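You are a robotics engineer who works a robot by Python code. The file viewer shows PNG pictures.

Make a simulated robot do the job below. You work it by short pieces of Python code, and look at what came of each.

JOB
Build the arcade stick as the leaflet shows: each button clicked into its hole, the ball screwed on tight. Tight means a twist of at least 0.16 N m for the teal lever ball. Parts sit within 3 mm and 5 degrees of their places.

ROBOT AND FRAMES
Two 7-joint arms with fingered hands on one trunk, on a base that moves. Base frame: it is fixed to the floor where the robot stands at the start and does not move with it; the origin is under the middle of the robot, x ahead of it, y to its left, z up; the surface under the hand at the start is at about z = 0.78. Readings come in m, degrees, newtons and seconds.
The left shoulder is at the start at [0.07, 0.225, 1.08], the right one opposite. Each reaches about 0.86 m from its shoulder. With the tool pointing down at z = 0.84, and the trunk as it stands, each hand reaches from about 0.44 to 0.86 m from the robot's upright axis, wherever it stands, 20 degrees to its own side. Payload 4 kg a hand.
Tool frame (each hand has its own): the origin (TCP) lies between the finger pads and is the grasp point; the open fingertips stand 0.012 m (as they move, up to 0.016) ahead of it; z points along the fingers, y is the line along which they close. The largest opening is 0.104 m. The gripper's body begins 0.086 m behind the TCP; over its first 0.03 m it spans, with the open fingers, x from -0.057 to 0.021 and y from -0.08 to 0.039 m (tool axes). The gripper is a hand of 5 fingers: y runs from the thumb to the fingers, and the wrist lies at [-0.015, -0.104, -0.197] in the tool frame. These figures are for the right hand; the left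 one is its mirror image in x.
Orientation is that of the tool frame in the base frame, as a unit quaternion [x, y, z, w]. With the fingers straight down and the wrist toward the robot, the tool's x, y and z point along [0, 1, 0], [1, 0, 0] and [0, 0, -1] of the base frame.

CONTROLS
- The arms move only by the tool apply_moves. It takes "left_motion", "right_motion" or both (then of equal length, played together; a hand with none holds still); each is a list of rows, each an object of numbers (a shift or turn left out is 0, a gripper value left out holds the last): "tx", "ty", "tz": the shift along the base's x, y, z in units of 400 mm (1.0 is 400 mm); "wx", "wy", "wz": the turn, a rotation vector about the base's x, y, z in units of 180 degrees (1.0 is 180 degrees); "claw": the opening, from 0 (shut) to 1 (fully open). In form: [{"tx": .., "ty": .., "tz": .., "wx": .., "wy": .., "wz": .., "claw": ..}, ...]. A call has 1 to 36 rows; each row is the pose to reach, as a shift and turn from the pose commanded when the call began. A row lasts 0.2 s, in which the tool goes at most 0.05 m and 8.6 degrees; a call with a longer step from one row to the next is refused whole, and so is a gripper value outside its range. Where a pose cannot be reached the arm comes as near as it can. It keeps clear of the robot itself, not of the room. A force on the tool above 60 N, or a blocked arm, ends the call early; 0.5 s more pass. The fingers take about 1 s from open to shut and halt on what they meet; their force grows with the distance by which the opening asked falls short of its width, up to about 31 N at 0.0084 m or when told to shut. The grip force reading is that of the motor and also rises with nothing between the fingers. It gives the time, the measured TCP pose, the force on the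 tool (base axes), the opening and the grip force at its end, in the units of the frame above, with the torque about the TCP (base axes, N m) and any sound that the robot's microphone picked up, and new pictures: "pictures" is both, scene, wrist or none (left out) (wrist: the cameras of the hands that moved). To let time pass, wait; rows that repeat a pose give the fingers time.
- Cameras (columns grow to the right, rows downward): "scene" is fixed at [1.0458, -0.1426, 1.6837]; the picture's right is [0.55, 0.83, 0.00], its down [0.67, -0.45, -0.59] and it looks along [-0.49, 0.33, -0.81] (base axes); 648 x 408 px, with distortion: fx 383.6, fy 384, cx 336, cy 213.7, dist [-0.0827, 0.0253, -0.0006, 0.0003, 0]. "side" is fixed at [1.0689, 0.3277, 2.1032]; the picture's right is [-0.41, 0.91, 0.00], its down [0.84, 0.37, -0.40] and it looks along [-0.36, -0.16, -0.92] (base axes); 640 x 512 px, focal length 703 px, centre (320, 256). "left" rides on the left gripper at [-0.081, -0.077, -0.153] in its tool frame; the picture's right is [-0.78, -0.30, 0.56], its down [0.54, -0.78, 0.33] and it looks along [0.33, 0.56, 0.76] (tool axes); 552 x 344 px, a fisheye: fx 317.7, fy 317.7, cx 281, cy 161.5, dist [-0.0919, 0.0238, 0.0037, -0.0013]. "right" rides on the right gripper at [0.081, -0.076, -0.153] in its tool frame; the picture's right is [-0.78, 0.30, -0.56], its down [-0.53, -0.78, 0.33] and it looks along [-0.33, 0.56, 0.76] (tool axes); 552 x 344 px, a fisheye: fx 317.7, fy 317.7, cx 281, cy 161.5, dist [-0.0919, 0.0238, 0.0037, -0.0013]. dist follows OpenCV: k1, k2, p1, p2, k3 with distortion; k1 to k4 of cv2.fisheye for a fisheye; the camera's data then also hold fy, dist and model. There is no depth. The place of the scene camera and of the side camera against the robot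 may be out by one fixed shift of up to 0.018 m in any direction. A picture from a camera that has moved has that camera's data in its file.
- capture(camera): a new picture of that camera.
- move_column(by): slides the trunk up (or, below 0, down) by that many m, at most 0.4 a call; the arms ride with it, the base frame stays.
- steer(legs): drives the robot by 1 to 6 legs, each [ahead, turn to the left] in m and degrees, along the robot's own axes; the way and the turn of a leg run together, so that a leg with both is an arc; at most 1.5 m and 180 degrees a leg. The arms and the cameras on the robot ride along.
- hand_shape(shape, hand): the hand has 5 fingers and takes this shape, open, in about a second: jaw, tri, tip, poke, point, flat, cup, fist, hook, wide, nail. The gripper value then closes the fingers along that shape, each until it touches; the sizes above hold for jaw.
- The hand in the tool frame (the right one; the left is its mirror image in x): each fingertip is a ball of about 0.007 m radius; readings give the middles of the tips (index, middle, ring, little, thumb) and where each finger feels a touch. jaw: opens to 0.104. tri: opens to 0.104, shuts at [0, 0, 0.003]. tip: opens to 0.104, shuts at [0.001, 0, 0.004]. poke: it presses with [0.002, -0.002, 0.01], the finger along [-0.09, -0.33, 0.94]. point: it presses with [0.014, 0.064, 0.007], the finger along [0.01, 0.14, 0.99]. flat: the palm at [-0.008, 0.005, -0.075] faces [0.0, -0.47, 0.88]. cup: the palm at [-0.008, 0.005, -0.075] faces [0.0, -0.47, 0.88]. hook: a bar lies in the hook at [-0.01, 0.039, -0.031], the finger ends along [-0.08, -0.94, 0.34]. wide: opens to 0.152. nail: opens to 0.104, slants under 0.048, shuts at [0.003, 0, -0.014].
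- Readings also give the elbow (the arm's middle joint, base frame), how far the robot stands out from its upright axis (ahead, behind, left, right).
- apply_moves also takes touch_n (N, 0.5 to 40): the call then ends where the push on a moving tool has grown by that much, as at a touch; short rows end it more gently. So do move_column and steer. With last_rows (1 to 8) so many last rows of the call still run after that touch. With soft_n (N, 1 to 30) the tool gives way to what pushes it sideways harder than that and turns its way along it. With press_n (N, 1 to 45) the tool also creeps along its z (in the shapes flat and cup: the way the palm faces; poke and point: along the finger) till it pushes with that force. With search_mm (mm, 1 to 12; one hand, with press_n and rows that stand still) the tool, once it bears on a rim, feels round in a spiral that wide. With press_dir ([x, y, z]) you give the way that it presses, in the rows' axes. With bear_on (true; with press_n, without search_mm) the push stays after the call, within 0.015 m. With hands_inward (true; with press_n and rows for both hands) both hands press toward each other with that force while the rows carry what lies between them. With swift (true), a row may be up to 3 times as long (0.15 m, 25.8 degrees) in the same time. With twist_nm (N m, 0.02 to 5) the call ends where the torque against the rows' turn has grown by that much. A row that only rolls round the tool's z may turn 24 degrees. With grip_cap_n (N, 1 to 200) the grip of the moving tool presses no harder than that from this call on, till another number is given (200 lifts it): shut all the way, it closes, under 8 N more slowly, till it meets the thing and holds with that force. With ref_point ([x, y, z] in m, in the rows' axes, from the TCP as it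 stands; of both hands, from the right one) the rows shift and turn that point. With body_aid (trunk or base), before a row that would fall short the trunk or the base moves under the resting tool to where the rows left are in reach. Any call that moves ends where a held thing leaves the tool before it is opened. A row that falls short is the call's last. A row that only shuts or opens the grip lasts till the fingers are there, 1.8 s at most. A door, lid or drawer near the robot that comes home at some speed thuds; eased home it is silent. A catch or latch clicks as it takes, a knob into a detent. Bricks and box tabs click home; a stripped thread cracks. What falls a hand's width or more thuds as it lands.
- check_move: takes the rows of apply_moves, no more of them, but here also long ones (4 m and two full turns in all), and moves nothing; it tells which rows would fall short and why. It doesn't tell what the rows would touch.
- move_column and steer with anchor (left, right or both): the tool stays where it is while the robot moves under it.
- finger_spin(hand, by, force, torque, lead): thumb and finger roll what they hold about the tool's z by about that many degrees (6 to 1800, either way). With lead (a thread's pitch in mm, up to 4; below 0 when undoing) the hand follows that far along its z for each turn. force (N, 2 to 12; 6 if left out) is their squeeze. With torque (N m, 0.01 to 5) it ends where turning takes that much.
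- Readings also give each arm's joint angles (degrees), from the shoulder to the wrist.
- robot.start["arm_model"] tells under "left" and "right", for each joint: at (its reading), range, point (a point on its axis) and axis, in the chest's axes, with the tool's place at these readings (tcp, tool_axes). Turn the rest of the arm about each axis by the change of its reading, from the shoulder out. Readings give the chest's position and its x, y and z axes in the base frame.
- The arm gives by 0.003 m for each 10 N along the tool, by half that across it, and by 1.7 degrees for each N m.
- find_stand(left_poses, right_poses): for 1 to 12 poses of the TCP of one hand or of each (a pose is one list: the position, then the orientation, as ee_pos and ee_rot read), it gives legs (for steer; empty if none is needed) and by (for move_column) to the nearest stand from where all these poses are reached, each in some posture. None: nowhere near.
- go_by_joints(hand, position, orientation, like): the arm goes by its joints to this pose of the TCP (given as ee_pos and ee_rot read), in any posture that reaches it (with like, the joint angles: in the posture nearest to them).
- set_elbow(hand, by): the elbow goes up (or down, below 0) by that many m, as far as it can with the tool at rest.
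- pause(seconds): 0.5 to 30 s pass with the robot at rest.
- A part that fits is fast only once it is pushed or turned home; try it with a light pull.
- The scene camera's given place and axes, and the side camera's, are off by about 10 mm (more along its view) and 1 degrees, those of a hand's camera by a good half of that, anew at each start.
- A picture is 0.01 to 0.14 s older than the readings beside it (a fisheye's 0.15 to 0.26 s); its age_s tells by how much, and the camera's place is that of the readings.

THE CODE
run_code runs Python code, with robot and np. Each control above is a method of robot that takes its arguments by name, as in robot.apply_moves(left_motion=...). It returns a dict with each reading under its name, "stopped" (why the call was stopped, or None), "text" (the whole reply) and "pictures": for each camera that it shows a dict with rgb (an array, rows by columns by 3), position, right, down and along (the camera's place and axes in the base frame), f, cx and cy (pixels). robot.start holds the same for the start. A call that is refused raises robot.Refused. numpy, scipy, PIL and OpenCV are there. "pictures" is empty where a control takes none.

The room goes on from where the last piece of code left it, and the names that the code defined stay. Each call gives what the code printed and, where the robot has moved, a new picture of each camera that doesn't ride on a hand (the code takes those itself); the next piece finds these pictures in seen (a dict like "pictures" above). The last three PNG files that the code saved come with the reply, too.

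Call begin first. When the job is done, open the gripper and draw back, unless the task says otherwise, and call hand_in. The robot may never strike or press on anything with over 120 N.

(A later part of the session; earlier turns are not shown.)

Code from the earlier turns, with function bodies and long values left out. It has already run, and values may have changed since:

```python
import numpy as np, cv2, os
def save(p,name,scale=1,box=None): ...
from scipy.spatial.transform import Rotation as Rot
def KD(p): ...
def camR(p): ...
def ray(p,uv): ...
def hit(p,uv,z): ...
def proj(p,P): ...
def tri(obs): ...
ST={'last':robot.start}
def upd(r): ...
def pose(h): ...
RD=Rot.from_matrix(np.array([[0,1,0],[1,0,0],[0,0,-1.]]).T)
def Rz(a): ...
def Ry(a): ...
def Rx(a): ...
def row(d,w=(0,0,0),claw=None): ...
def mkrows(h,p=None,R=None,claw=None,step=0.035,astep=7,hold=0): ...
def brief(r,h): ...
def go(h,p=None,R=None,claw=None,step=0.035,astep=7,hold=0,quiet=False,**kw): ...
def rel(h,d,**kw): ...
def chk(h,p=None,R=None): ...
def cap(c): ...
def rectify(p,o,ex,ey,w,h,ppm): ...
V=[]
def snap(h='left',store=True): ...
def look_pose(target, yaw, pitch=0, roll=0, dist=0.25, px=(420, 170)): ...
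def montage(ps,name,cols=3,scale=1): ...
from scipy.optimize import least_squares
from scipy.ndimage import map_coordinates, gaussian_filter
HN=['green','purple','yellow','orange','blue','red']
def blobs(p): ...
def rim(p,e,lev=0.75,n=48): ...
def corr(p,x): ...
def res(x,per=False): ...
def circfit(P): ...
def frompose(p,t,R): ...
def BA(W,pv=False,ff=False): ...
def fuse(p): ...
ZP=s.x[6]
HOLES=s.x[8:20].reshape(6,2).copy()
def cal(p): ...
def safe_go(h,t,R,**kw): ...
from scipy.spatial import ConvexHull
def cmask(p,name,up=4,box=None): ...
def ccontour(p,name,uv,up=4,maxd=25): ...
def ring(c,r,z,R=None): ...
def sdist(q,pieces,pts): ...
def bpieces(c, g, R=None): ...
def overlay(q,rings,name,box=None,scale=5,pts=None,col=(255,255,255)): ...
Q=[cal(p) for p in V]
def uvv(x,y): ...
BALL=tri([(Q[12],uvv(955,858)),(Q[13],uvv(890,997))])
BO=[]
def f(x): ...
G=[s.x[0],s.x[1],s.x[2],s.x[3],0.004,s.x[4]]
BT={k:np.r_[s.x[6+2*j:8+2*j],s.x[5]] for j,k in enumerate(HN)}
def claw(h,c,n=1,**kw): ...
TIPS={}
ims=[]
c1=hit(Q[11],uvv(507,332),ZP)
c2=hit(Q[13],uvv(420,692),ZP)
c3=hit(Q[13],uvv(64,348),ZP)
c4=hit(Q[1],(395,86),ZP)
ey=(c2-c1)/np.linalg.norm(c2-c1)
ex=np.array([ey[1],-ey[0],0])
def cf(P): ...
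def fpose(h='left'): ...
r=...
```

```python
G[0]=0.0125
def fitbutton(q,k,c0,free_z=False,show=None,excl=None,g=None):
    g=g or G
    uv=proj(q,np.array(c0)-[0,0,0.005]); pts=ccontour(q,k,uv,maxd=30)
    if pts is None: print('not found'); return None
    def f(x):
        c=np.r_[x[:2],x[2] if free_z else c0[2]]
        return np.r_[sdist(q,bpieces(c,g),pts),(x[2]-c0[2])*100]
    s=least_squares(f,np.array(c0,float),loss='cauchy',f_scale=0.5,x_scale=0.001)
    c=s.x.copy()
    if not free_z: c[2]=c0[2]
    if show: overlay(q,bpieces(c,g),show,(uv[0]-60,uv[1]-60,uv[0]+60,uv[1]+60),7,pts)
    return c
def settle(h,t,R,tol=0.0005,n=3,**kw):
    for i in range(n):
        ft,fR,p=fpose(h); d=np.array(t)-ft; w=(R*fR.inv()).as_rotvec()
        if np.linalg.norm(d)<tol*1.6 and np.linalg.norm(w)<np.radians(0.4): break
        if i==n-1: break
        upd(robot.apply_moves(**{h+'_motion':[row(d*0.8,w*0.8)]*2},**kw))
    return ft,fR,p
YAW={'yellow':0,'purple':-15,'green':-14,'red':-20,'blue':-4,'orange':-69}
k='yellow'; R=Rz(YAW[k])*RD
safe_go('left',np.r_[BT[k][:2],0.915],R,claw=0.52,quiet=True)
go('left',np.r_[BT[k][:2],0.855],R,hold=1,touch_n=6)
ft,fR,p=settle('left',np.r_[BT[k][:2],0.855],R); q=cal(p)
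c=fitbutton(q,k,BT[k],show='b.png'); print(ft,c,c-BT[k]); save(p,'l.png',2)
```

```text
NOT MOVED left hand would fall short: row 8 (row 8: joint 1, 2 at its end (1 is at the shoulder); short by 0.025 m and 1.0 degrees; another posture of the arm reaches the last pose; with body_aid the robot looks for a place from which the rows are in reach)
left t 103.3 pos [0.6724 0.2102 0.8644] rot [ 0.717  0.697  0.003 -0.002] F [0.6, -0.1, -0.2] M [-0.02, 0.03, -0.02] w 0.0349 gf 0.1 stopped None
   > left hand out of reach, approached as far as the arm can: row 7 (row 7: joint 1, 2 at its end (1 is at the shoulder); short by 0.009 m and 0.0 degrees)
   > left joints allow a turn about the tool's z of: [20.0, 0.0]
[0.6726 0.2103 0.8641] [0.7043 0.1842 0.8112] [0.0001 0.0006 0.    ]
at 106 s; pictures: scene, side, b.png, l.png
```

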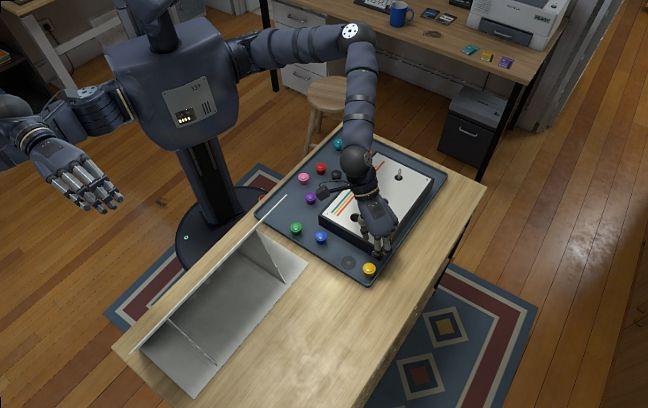

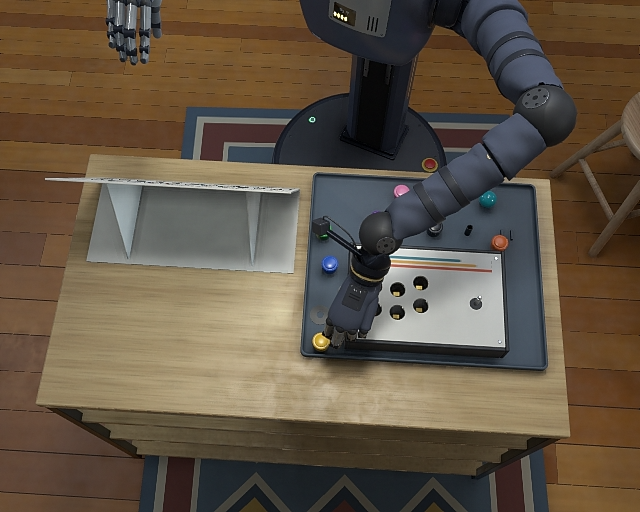

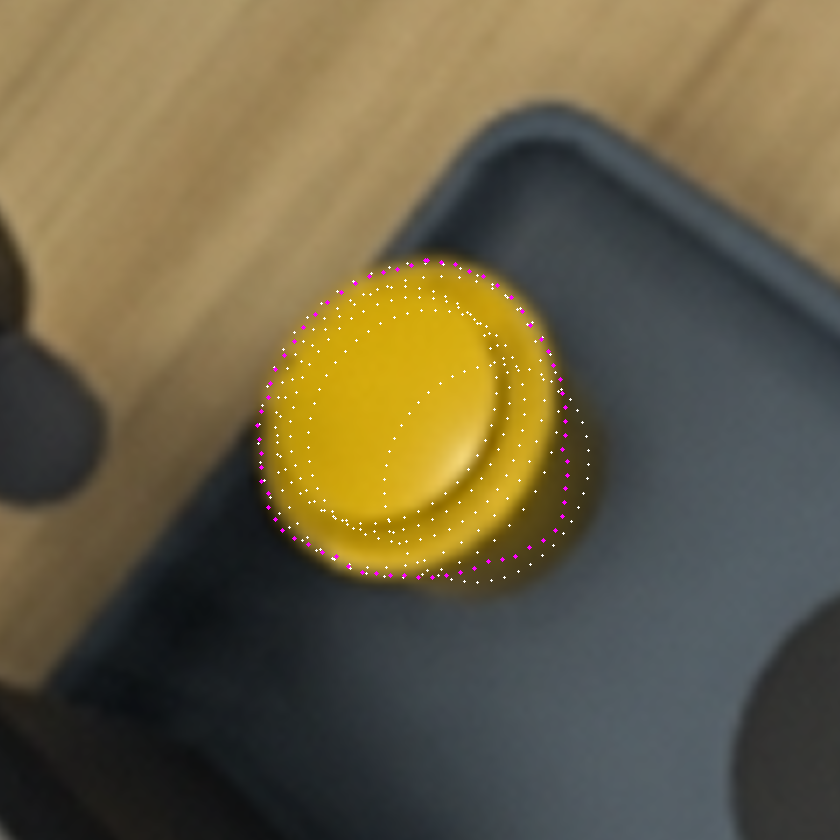

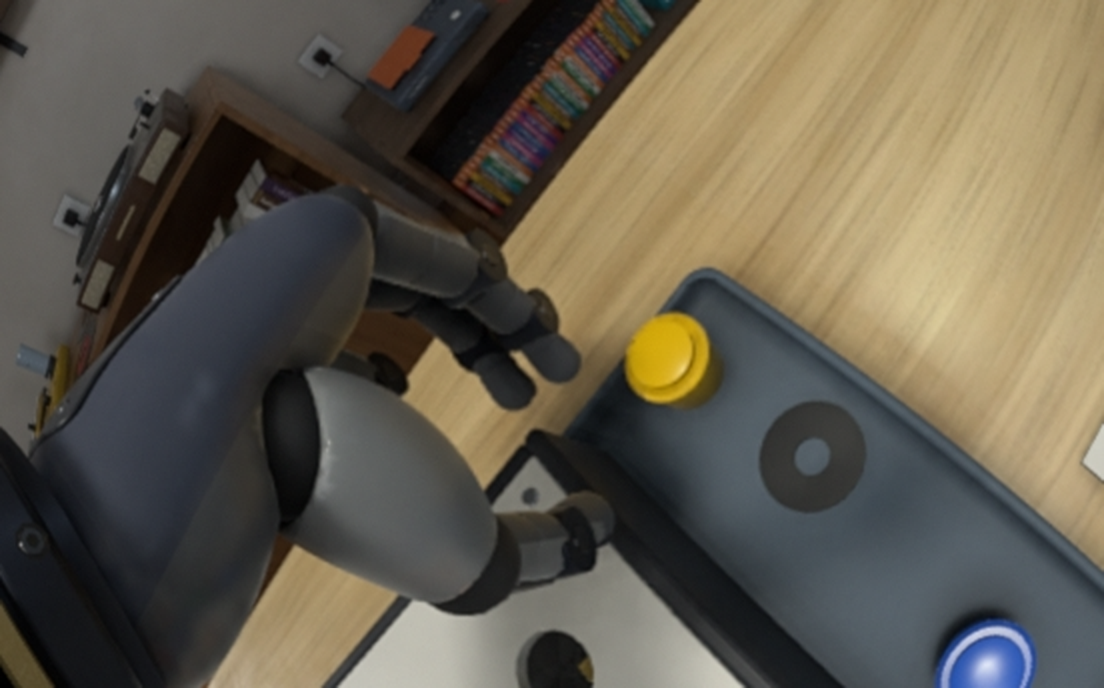

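```python
def safe_go(h,t,R,**kw):
    c=robot.check_move(**{h+'_motion':mkrows(h,t,R)})
    if 'every row is in reach' not in c['text']: raise RuntimeError('NOT MOVED '+c['text'].split('\n')[0])
    return go(h,t,R,**kw)
AM=robot.start['arm_model']
def fk(h,qd,chest=None):
    m=AM[h]; T=np.eye(4); pts=[]
    for i in range(7):
        a=np.array(m['axis'][i]); a=a/np.linalg.norm(a); o=np.array(m['point'][i]); pts.append(T[:3,:3]@o+T[:3,3])
        Rm=Rot.from_rotvec(a*np.radians(qd[i]-m['at'][i])).as_matrix(); A=np.eye(4); A[:3,:3]=Rm; A[:3,3]=o-Rm@o; T=T@A
    c=np.array(ST['last']['chest position']) if chest is None else np.array(chest)
    return T[:3,:3]@np.array(m['tcp'])+T[:3,3]+c, Rot.from_matrix(T[:3,:3]@np.array(m['tool_axes']).T), np.array(pts)+c
print(fk('left',ST['last']['left_joint angles'])[0],pose('left')[0],ST['last']['left_joint angles'])
def ik(h,t,R,q0,chest=None,wc=0.002):
    rg=np.array(AM[h]['range']); mid=rg.mean(1); half=(rg[:,1]-rg[:,0])/2
    def f(q):
        p,Rr,_=fk(h,q,chest); return np.r_[(p-t)*10,(Rr*R.inv()).as_rotvec()*3,wc*10*((q-mid)/half)**3]
    s=least_squares(f,np.clip(q0,rg[:,0]+1,rg[:,1]-1),bounds=(rg[:,0],rg[:,1]))
    return s.x,np.linalg.norm(s.fun[:6]),np.min(np.minimum(s.x-rg[:,0],rg[:,1]-s.x))
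for q0 in [(60,50,-60,100,90,-80,50),(60,50,-60,100,-90,80,-120)]:
    print(q0)
    for k in HN:
        for z in(0.81,0.92):
            qq,e,mg=ik('left',np.r_[BT[k][:2],z],Rz(YAW[k])*RD,np.array(q0,float)); print(k,z,qq.round(0),round(e,4),round(mg),fk('left',qq)[2][3].round(2))
```

```text
[0.6721 0.2107 0.8608] [0.6729 0.2103 0.8644] [-66.2, 146.9, 47.6, 85.4, 78.4, -39.6, 60.7]
(60, 50, -60, 100, 90, -80, 50)
green 0.81 [ 74.  43. -86. 123.  42. -76.  70.] 0.0001 21 [0.32 0.43 1.01]
green 0.92 [ 97.  43. -91. 124.  62. -77.  71.] 0.0001 20 [0.32 0.44 1.11]
purple 0.81 [ 60.  64. -75. 139.  41. -72.  62.] 0.0003 5 [0.21 0.51 1.  ]
purple 0.92 [ 92.  65. -83. 140.  65. -77.  62.] 0.0003 4 [0.22 0.52 1.09]
yellow 0.81 [ 72.  31. -73.  74.  48. -65.  45.] 0.0 50 [0.35 0.38 1.  ]
yellow 0.92 [ 88.  33. -80.  75.  61. -71.  44.] 0.0 44 [0.36 0.39 1.07]
orange 0.81 [ 61.  98. -77. 106. 127. -59. -76.] 0.0001 37 [0.05 0.56 1.1 ]
orange 0.92 [ 72. 100. -68. 107. 127. -76. -64.] 0.0001 37 [0.04 0.55 1.1 ]
blue 0.81 [ 74.  43. -84. 112.  43. -75.  69.] 0.0 32 [0.31 0.44 1.01]
blue 0.92 [ 96.  44. -90. 113.  61. -77.  69.] 0.0 31 [0.32 0.44 1.1 ]
red 0.81 [  87.   95. -107.  144.   51.  -47.   41.] 0.2011 0 [0.06 0.56 1.07]
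red 0.92 [ 119.   96. -106.  144.   83.  -68.   31.] 0.2639 0 [0.06 0.56 1.07]
(60, 50, -60, 100, -90, 80, -120)
green 0.81 [  85.   42.  -99.  123. -136.   70. -103.] 0.0001 21 [0.33 0.43 1.06]
green 0.92 [ 103.   43.  -97.  124. -116.   73. -107.] 0.0001 20 [0.32 0.43 1.14]
purple 0.81 [  70.   65.  -86.  139. -139.   70. -114.] 0.0003 5 [0.22 0.52 1.03]
purple 0.92 [  97.   66.  -88.  140. -115.   75. -117.] 0.0003 4 [0.22 0.52 1.1 ]
yellow 0.81 [  88.   32. -100.   74. -118.   53. -126.] 0.0 46 [0.36 0.39 1.07]
yellow 0.92 [  99.   33.  -98.   75. -109.   62. -132.] 0.0 40 [0.35 0.39 1.12]
orange 0.81 [ -29.  135.  -31.  106. -157.  -45. -137.] 0.0001 7 [0.19 0.46 1.27]
orange 0.92 [ 153.   84. -147.  141.  -96.   65. -172.] 2.0561 0 [0.1  0.55 1.11]
blue 0.81 [  87.   43.  -99.  112. -133.   68. -104.] 0.0001 31 [0.32 0.44 1.06]
blue 0.92 [ 102.   43.  -98.  113. -116.   73. -109.] 0.0001 31 [0.32 0.44 1.13]
red 0.81 [  86.   95. -106.  144. -129.   47. -139.] 0.2009 0 [0.06 0.56 1.07]
red 0.92 [ 118.   96. -105.  144.  -97.   68. -149.] 0.2635 0 [0.06 0.56 1.07]
at 106 s; pictures: none, as the robot has not moved
```

```python
safe_go('left',[0.64,0.24,0.92],RD,quiet=True)
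safe_go('left',[0.56,0.45,1.05],Rz(-10)*RD,quiet=True)
t=np.array([0.56,0.45,1.05]); R=Rz(-10)*RD
qq,e,mg=ik('left',t,R,np.array((90,50,-70,100,70,-80,40.))); print(qq,e,mg,ST['last']['left_joint angles'])
r=upd(robot.go_by_joints(hand='left',position=t.tolist(),orientation=R.as_quat().tolist(),like=qq.tolist())); brief(r,'left'); print(r['left_joint angles'])
```

```text
[100.7014  71.9568 -73.5416  85.4831  88.7757 -79.8943   3.9514] 4.526371149224433e-05 35.105719278981894 [-38.8, 110.9, 51.8, 85.4, 103.9, -64.9, 2.6]
left t 114.3 pos [0.5605 0.4493 1.0502] rot [ 0.766  0.643  0.002 -0.001] F [-0.4, -0.4, -0.5] M [0.01, 0.0, 0.02] w 0.0349 gf 0.0 stopped None
[96.3, 72.1, -68.8, 86.4, 87.3, -80.4, 4.2]
at 114 s; pictures: scene, side
```

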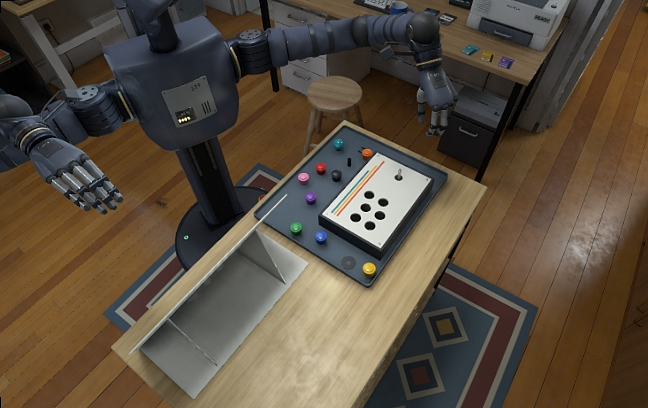

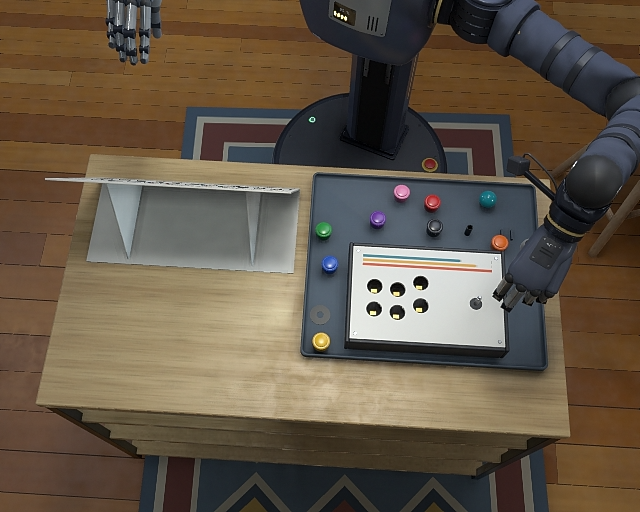

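```python
k='yellow'; R=Rz(YAW[k])*RD
safe_go('left',np.r_[BT[k][:2],0.915],R,claw=0.52,quiet=True)
safe_go('left',np.r_[BT[k][:2],0.855],R,hold=1,touch_n=6)
ft,fR,p=settle('left',np.r_[BT[k][:2],0.855],R); q=cal(p)
c=fitbutton(q,k,BT[k],show='b.png'); print(ft,c,c-BT[k],ST['last']['left_joint angles']); save(p,'l.png',2)
```

```text
left t 119.8 pos [0.7058 0.1827 0.8543] rot [ 0.707  0.707 -0.001  0.002] F [0.1, -0.5, 0.3] M [0.0, -0.05, 0.0] w 0.0531 gf 0.1 stopped None
   > left joints allow a turn about the tool's z of: [80.0, -90.0]
[0.7038 0.1836 0.8549] [0.7041 0.1834 0.8112] [-0.0001 -0.0002  0.    ] [81.3, 33.0, -81.1, 75.3, 55.8, -65.3, 46.6]
at 121 s; pictures: scene, side, b.png, l.png
```

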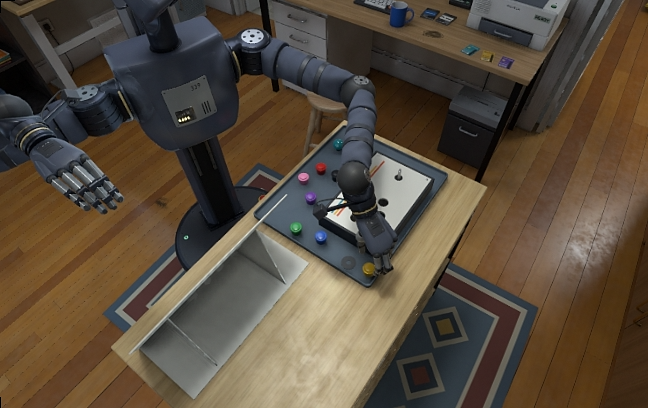

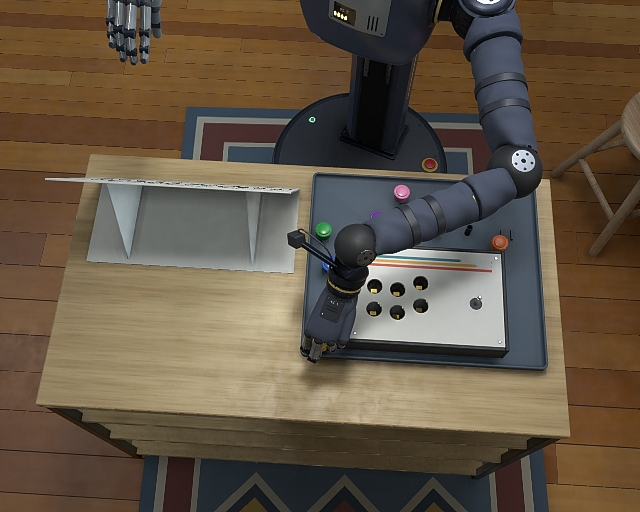

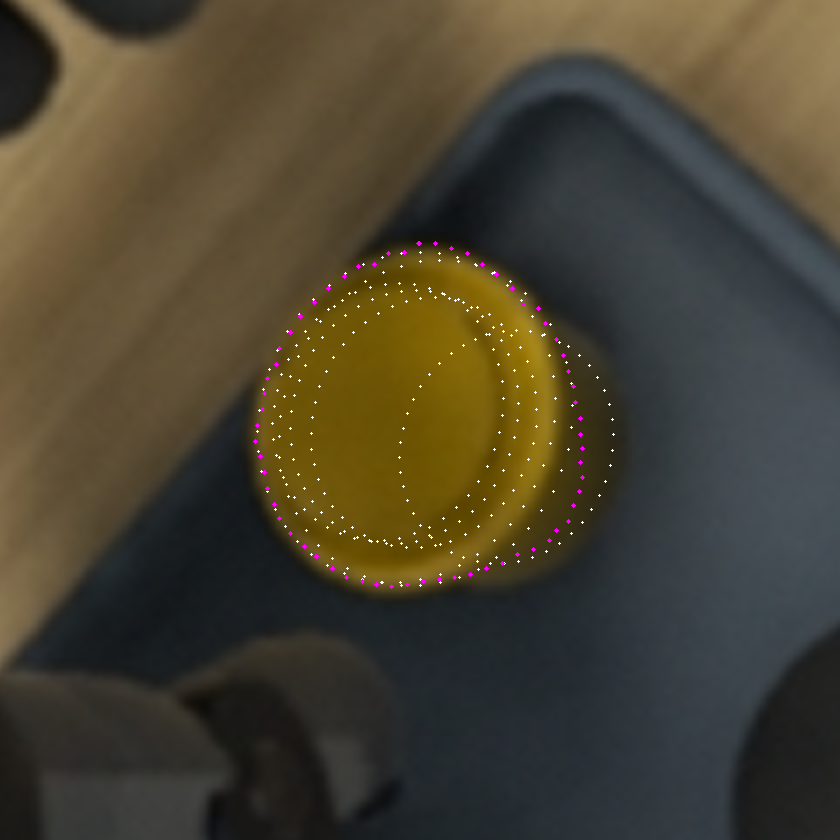

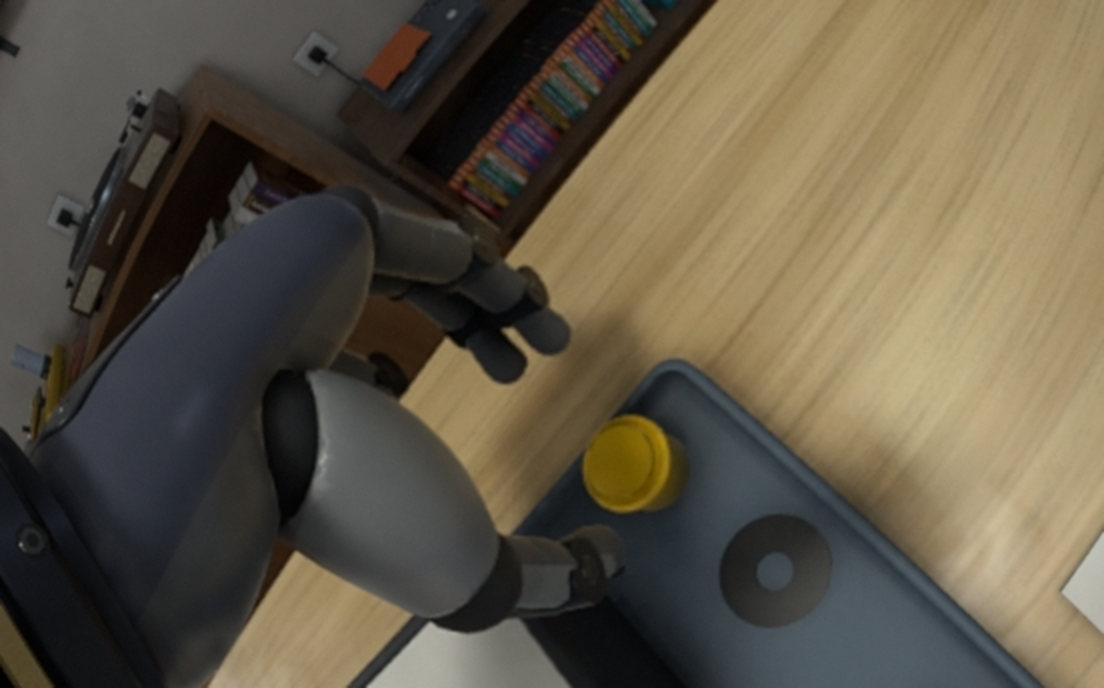

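```python
r=rel('left',[0,0,0.811-0.8549],step=0.005,touch_n=4,hold=2); print(r.get('left_touch'))
if r['stopped'] is None:
    r=claw('left',0.0,1,grip_cap_n=8); brief(r,'left')
    ft,fR,p=fpose(); print(ft,p['tips'],ST['last'].get('left_touch'),ST['last']['left_width'],ST['last']['left_grip_force'],ST['last']['left_mean force'])
    save(p,'l.png',5,(200,120,400,320))
```

```text
left t 123.8 pos [0.7042 0.185  0.8107] rot [ 0.707  0.707  0.    -0.003] F [0.4, 1.0, -0.1] M [0.0, 0.03, 0.02] w 0.0531 gf 0.1 stopped None
   > left_mean force: [-0.07, 0.15, -0.14]
   > right_mean force: [0.14, 0.26, 0.08]
   > left joints allow a turn about the tool's z of: [80.0, -90.0]
None
left t 125.9 pos [0.7042 0.1849 0.8108] rot [ 0.707  0.707  0.001 -0.003] F [0.4, -0.7, -0.4] M [0.02, -0.03, -0.04] w 0.0227 gf 8.8 stopped None
   > left_mean force: [0.08, 0.2, 0.02]
   > left_touch: [[-0.0078, 0.0118, 0.0016], [0.0073, 0.0117, 0.0017], -, -, [0.0004, -0.018, -0.0013]]
   > right_mean force: [0.01, -0.19, -0.05]
   > left joints allow a turn about the tool's z of: [80.0, -90.0]
[0.7042 0.1845 0.8111] [[-0.0089  0.0159  0.0043]
 [ 0.0081  0.016   0.0041]
 [ 0.0248 -0.0069 -0.0643]
 [ 0.0361 -0.0076 -0.0696]
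 [ 0.0001 -0.0232  0.0028]] [[-0.0073, 0.0115, 0.0017], [0.0068, 0.0115, 0.0021], None, None, [-0.0003, -0.018, -0.0021]] 0.0225 8.1 [0.12, -0.26, -0.14]
at 126 s; pictures: scene, side, l.png
```

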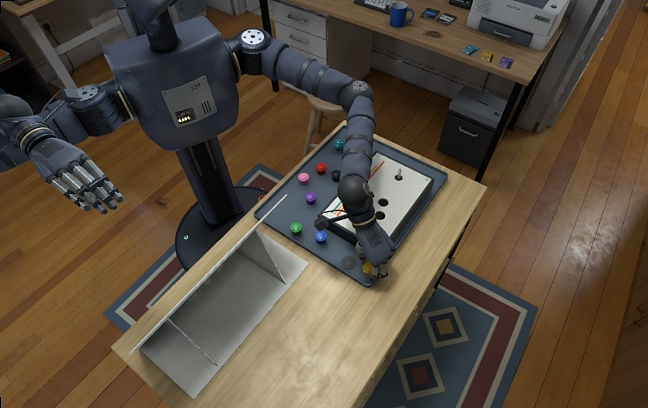

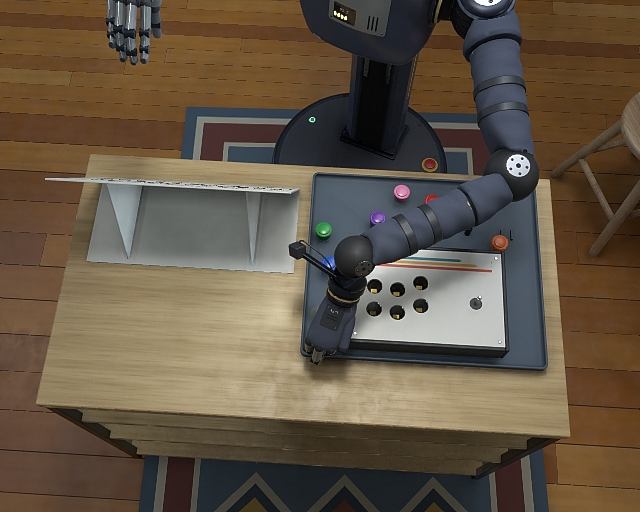

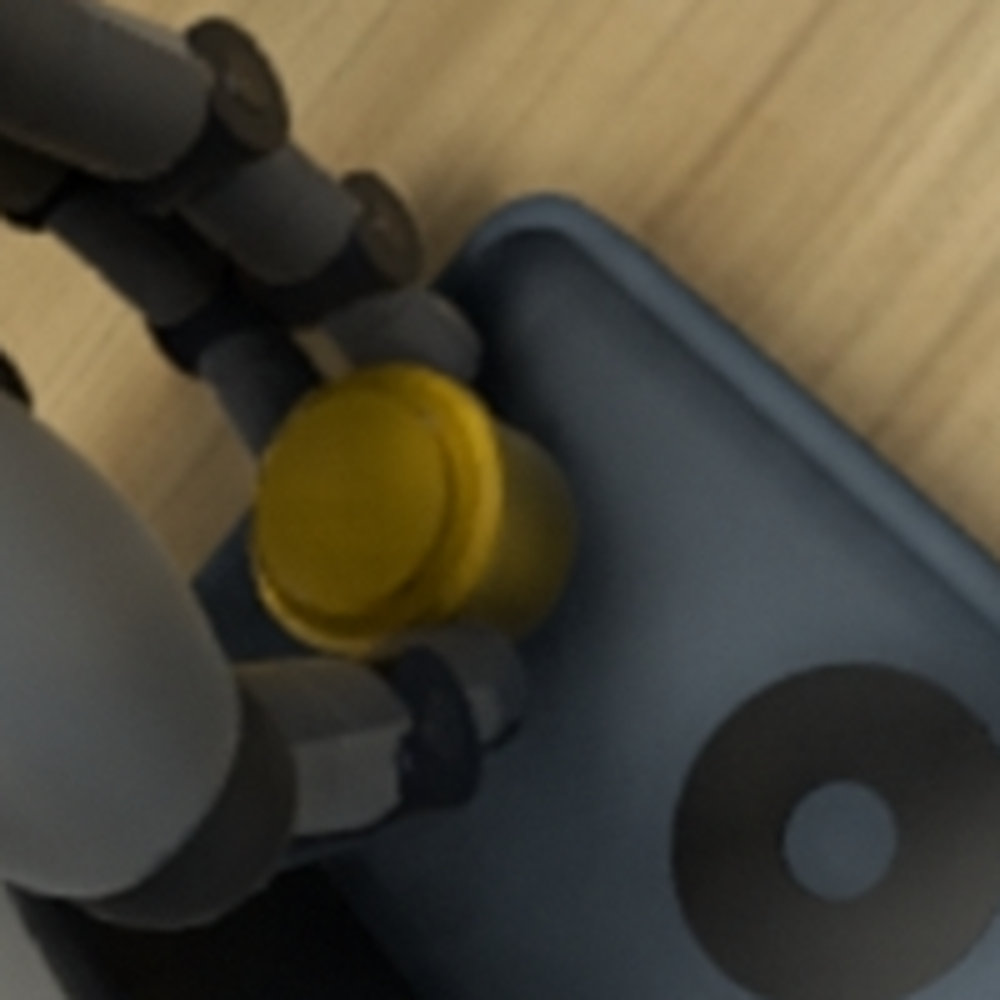

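```python
r=rel('left',[0,0,0.075],step=0.012)
Rp=Rz(0)*RD
safe_go('left',[0.625,0.262,0.885],Rp,hold=1)
ft,fR,p=fpose(); q=cal(p); print(ft,ST['last'].get('left_touch'),ST['last']['left_width'])
c0=ft+fR.apply([0,-0.0024,0])
uv=proj(q,c0)
overlay(q,bpieces(c0,G),'b.png',(uv[0]-50,uv[1]-50,uv[0]+60,uv[1]+60),9); save(p,'l.png',9,(uv[0]-50,uv[1]-50,uv[0]+60,uv[1]+60))
```

```text
left t 128.2 pos [0.7035 0.185  0.887 ] rot [ 0.707  0.707  0.001 -0.003] F [-0.2, 0.1, 0.2] M [0.0, 0.01, 0.01] w 0.0225 gf 7.8 stopped None
   > left_touch: [[-0.0083, 0.0123, 0.0014], [0.0072, 0.0112, 0.0021], -, -, [0.0, -0.018, -0.0016]]
   > left joints allow a turn about the tool's z of: [80.0, -90.0]
left t 129.6 pos [0.6263 0.2633 0.8837] rot [0.707 0.707 0.    0.   ] F [0.5, 0.2, 0.4] M [0.0, 0.03, 0.0] w 0.0223 gf 8.3 stopped None
   > left_touch: [[-0.0082, 0.0121, 0.0006], [0.0069, 0.012, 0.0019], -, -, [-0.0001, -0.018, -0.0008]]
   > left joints allow a turn about the tool's z of: [120.0, -140.0]
[0.6254 0.2643 0.8842] [[-0.0085, 0.0121, 0.0011], [0.0069, 0.0119, 0.0017], None, None, [0.0002, -0.0179, -0.0007]] 0.0223
at 130 s; pictures: scene, side, b.png, l.png
```

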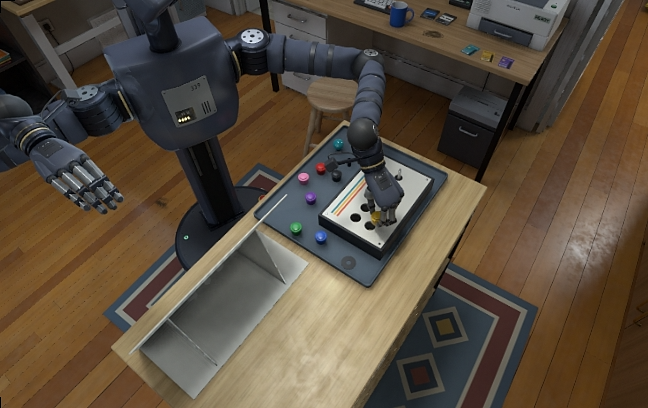

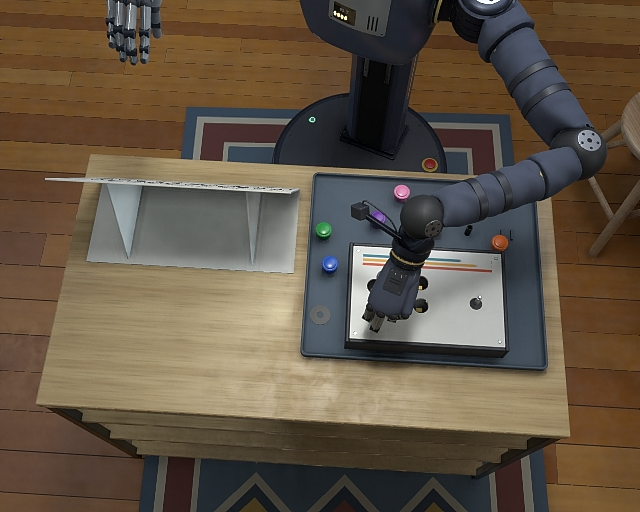

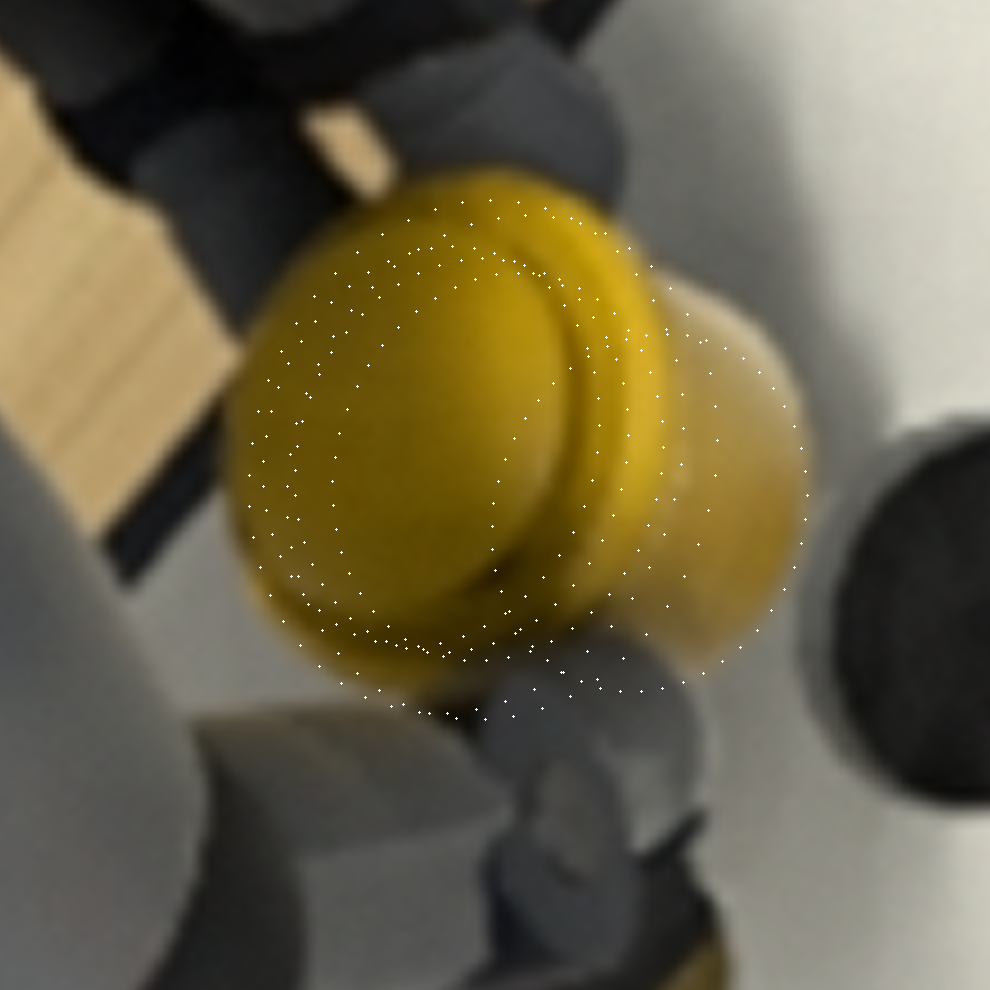

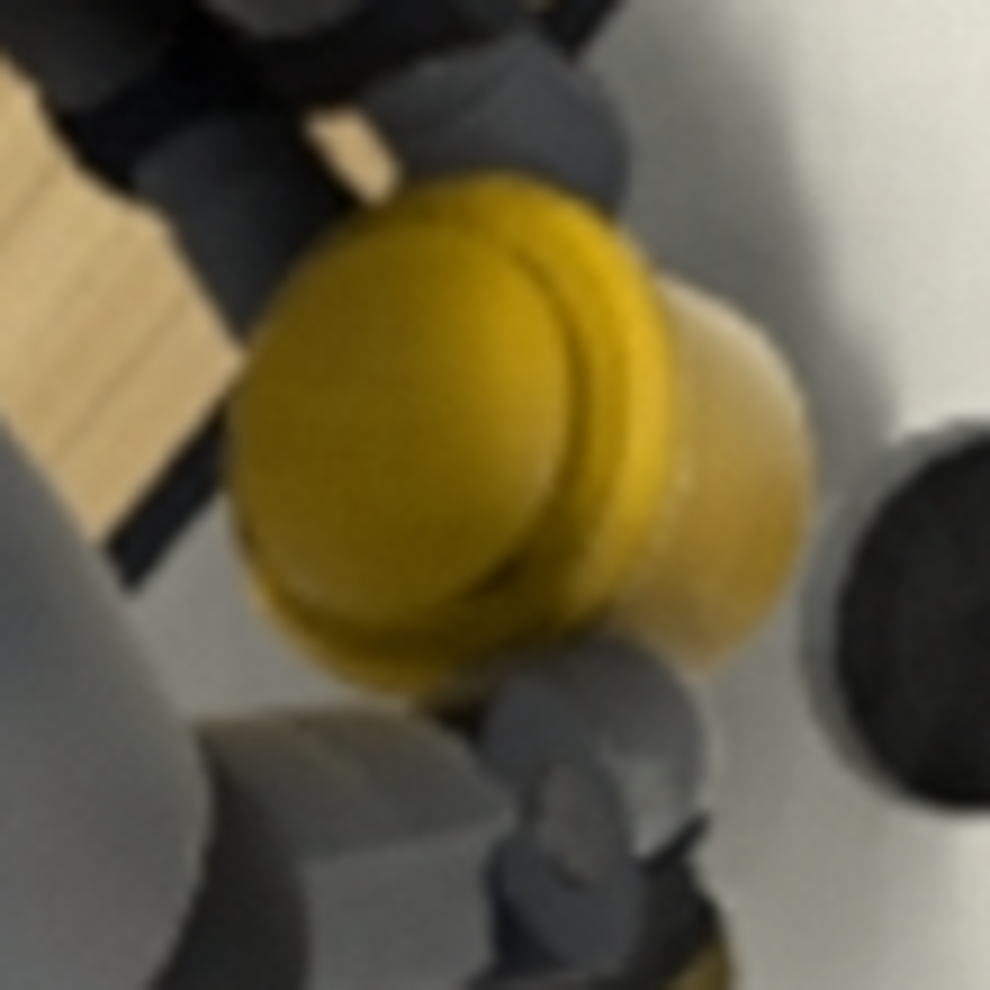

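```python
def chroma(p,k):
    lab=cv2.cvtColor(p['rgb'].astype(np.float32)/255,cv2.COLOR_RGB2Lab)
    d={'yellow':(0.1,1),'orange':(0.65,0.75),'red':(0.85,0.5),'green':(-0.8,0.6),'blue':(0.35,-0.93),'purple':(0.7,-0.7),'teal':(-0.95,-0.3),'pink':(1,-0.1)}[k]
    return lab[...,1]*d[0]+lab[...,2]*d[1]
def silpts(q,pieces,n=80):
    uvs=[proj(q,P) for P in pieces]; out=[]
    for j,uv in enumerate(uvs):
        hl=uv[ConvexHull(uv).vertices]; hl=np.r_[hl,hl[:1]]; L=np.r_[0,np.cumsum(np.linalg.norm(np.diff(hl,axis=0),axis=1))]
        s=np.arange(0,L[-1],2.0); pt=np.c_[np.interp(s,L,hl[:,0]),np.interp(s,L,hl[:,1])]
        tg=np.roll(pt,-1,0)-np.roll(pt,1,0); tg/=np.linalg.norm(tg,axis=1,keepdims=True); nn=np.c_[tg[:,1],-tg[:,0]]
        nn*=np.sign(((pt-pt.mean(0))*nn).sum(1))[:,None]
        keep=sdist(q,pieces,pt)>-0.2; out.append(np.c_[pt,nn][keep])
    return np.concatenate(out)
def edges(C,sp,rng=4,gmin=2.0):
    s=np.arange(-rng,rng+.01,0.2); out=[]
    for x,y,nx,ny in sp:
        pr=map_coordinates(C,[y+ny*s,x+nx*s],order=1); g=-np.gradient(gaussian_filter(pr,3),0.2); j=np.argmax(g)
        if g[j]>gmin and 0<j<len(s)-1: out.append([x+nx*s[j],y+ny*s[j]])
    return np.array(out)
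def fitpose(p,k,c0,g,tilt=True,show=None,zs=0.003,ts=0.1,rngs=(6,3,2)):
    q=cal(p); C=chroma(p,k); x=np.r_[c0,0,0]
    mk=lambda x: bpieces(x[:3],g,Rot.from_rotvec([x[3],x[4],0]))
    for rng in rngs:
        pts=edges(C,silpts(q,mk(x)),rng)
        s=least_squares(lambda x: np.r_[sdist(q,mk(x),pts),(x[2]-c0[2])/zs,x[3:]/(ts if tilt else 1e-4)],x,loss='cauchy',f_scale=0.6,x_scale=[.001]*3+[.05]*2); x=s.x
    if show:
        uv=proj(q,x[:3]); overlay(q,mk(x),show,(uv[0]-45,uv[1]-45,uv[0]+55,uv[1]+55),9,pts)
    return x,q
# refine dims from upright views
views=[(k_,i) for k_,i,_ in BO if not(k_=='blue' and i==9) and not (k_=='yellow' and i in(3,8))]
G=[0.0135,0.0166,0.0125,0.0245,0.003,0.004]
for it in range(2):
    E=[edges(chroma(V[i],k_),silpts(Q[i],bpieces(BT[k_],G)),3,1.0) for k_,i in views]
    def f(x):
        g=list(x[:6]); out=[sdist(Q[i],bpieces([x[7+2*HN.index(k_)],x[8+2*HN.index(k_)],x[6]],g),E[n][::2]+x[19+2*n:21+2*n]) for n,(k_,i) in enumerate(views)]
        return np.r_[np.concatenate(out),x[19:]*2,(x[2]-0.0125)/0.0003,(x[4]-0.003)/0.0005]
    x0=np.r_[G,BT['red'][2],np.concatenate([BT[k_][:2] for k_ in HN]),np.zeros(2*len(views))]
    s=least_squares(f,x0,loss='cauchy',f_scale=0.5,x_scale=np.r_[np.full(19,0.001),np.ones(2*len(views))],max_nfev=12)
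    G=list(s.x[:6]); BT={k_:np.r_[s.x[7+2*j:9+2*j],s.x[6]] for j,k_ in enumerate(HN)}; print(s.x[:7],s.x[7:19],np.median(np.abs(s.fun)))
x,q=fitpose(p,'yellow',ft+fR.apply([0,-0.0024,-0.003]),G,show='b.png')
print('in tool',fR.inv().apply(x[:3]-ft),np.degrees(x[3:]))
```

```text
[0.0132 0.0166 0.0125 0.0228 0.0023 0.004  0.8114] [0.4893 0.0921 0.4204 0.1825 0.7035 0.1836 0.3693 0.4267 0.5504 0.1338 0.3386 0.2706] 0.13836547444284975
[0.0132 0.0167 0.0125 0.0227 0.0018 0.004  0.8115] [0.4892 0.0922 0.4203 0.1825 0.7034 0.1836 0.3692 0.4267 0.5504 0.1338 0.3386 0.2706] 0.13470601178393338
in tool [-0.0003 -0.0013 -0.0025] [-2.5119  1.6544]
at 130 s; pictures: b.png
```

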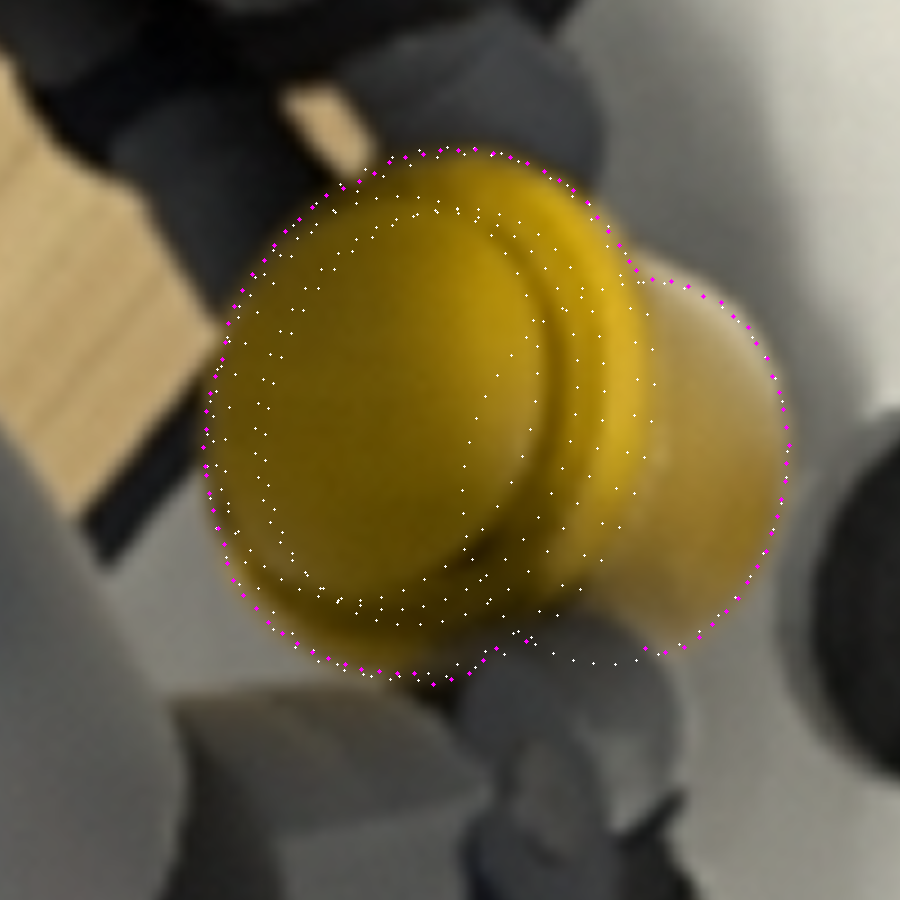

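```python
ZP=0.840
def held(k,show=None):
    ft,fR,p=fpose()
    x,q=fitpose(p,k,ft+fR.apply([0,-0.0015,-0.0025]),G,show=show)
    Rb=Rot.from_rotvec([x[3],x[4],0]); low=x[:3]+Rb.apply([0,0,-0.019])
    print(k,'top in tool',fR.inv().apply(x[:3]-ft),'tilt',np.degrees(x[3:]),'low',low,'tcp',ft)
    return ft,fR,x,low,p
def to_hole(k):
    hxy=HOLES[HN.index(k)]
    ft,fR,x,low,p=held(k)
    go('left',np.r_[ft[:2]+hxy-low[:2],0.872],hold=2,quiet=True)
    for i in range(2):
        ft,fR,x,low,p=held(k,'b.png'); d=hxy-low[:2]; print('err mm',d*1000)
        if np.linalg.norm(d)<0.0006: break
        upd(robot.apply_moves(left_motion=[row((d[0]*.8,d[1]*.8,0))]*2))
    return ft
ft=to_hole('yellow')
r=rel('left',[0,0,0.8535-ft[2]],step=0.002,touch_n=4,hold=2)
ft,fR,x,low,p=held('yellow','b2.png'); print(ST['last']['left_mean force']); save(p,'l.png',2)
```

```text
yellow top in tool [-0.0003 -0.0013 -0.0025] tilt [-2.6445  1.5868] low [0.6236 0.2632 0.8679] tcp [0.6254 0.2644 0.8844]
yellow top in tool [-0.0009 -0.0014 -0.0037] tilt [-3.2052  1.439 ] low [0.6117 0.2507 0.8566] tcp [0.6136 0.2527 0.8719]
err mm [0.6015 1.2189]
yellow top in tool [-0.0008 -0.0015 -0.0038] tilt [-3.3279  1.2544] low [0.6122 0.2516 0.8576] tcp [0.6141 0.2535 0.8728]
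err mm [0.0282 0.3839]
left t 135.6 pos [0.6144 0.2514 0.8529] rot [0.707 0.708 0.    0.   ] F [1.1, 0.2, 0.1] M [0.0, 0.0, -0.04] w 0.0228 gf 8.1 stopped None
   > left_mean force: [0.33, 0.25, 0.09]
   > left_touch: [[-0.0086, 0.0135, 0.0009], [0.0066, 0.0122, 0.0026], -, -, [0.0014, -0.0169, -0.001]]
   > right_mean force: [0.08, -0.25, 0.24]
   > left joints allow a turn about the tool's z of: [140.0, -160.0]
yellow top in tool [0.0019 0.001  0.0014] tilt [ 1.7887 -2.9496] low [0.6154 0.2544 0.8329] tcp [0.6134 0.252  0.8532]
[0.49, 0.2, -0.34]
at 136 s; pictures: scene, side, b.png, b2.png, l.png
```

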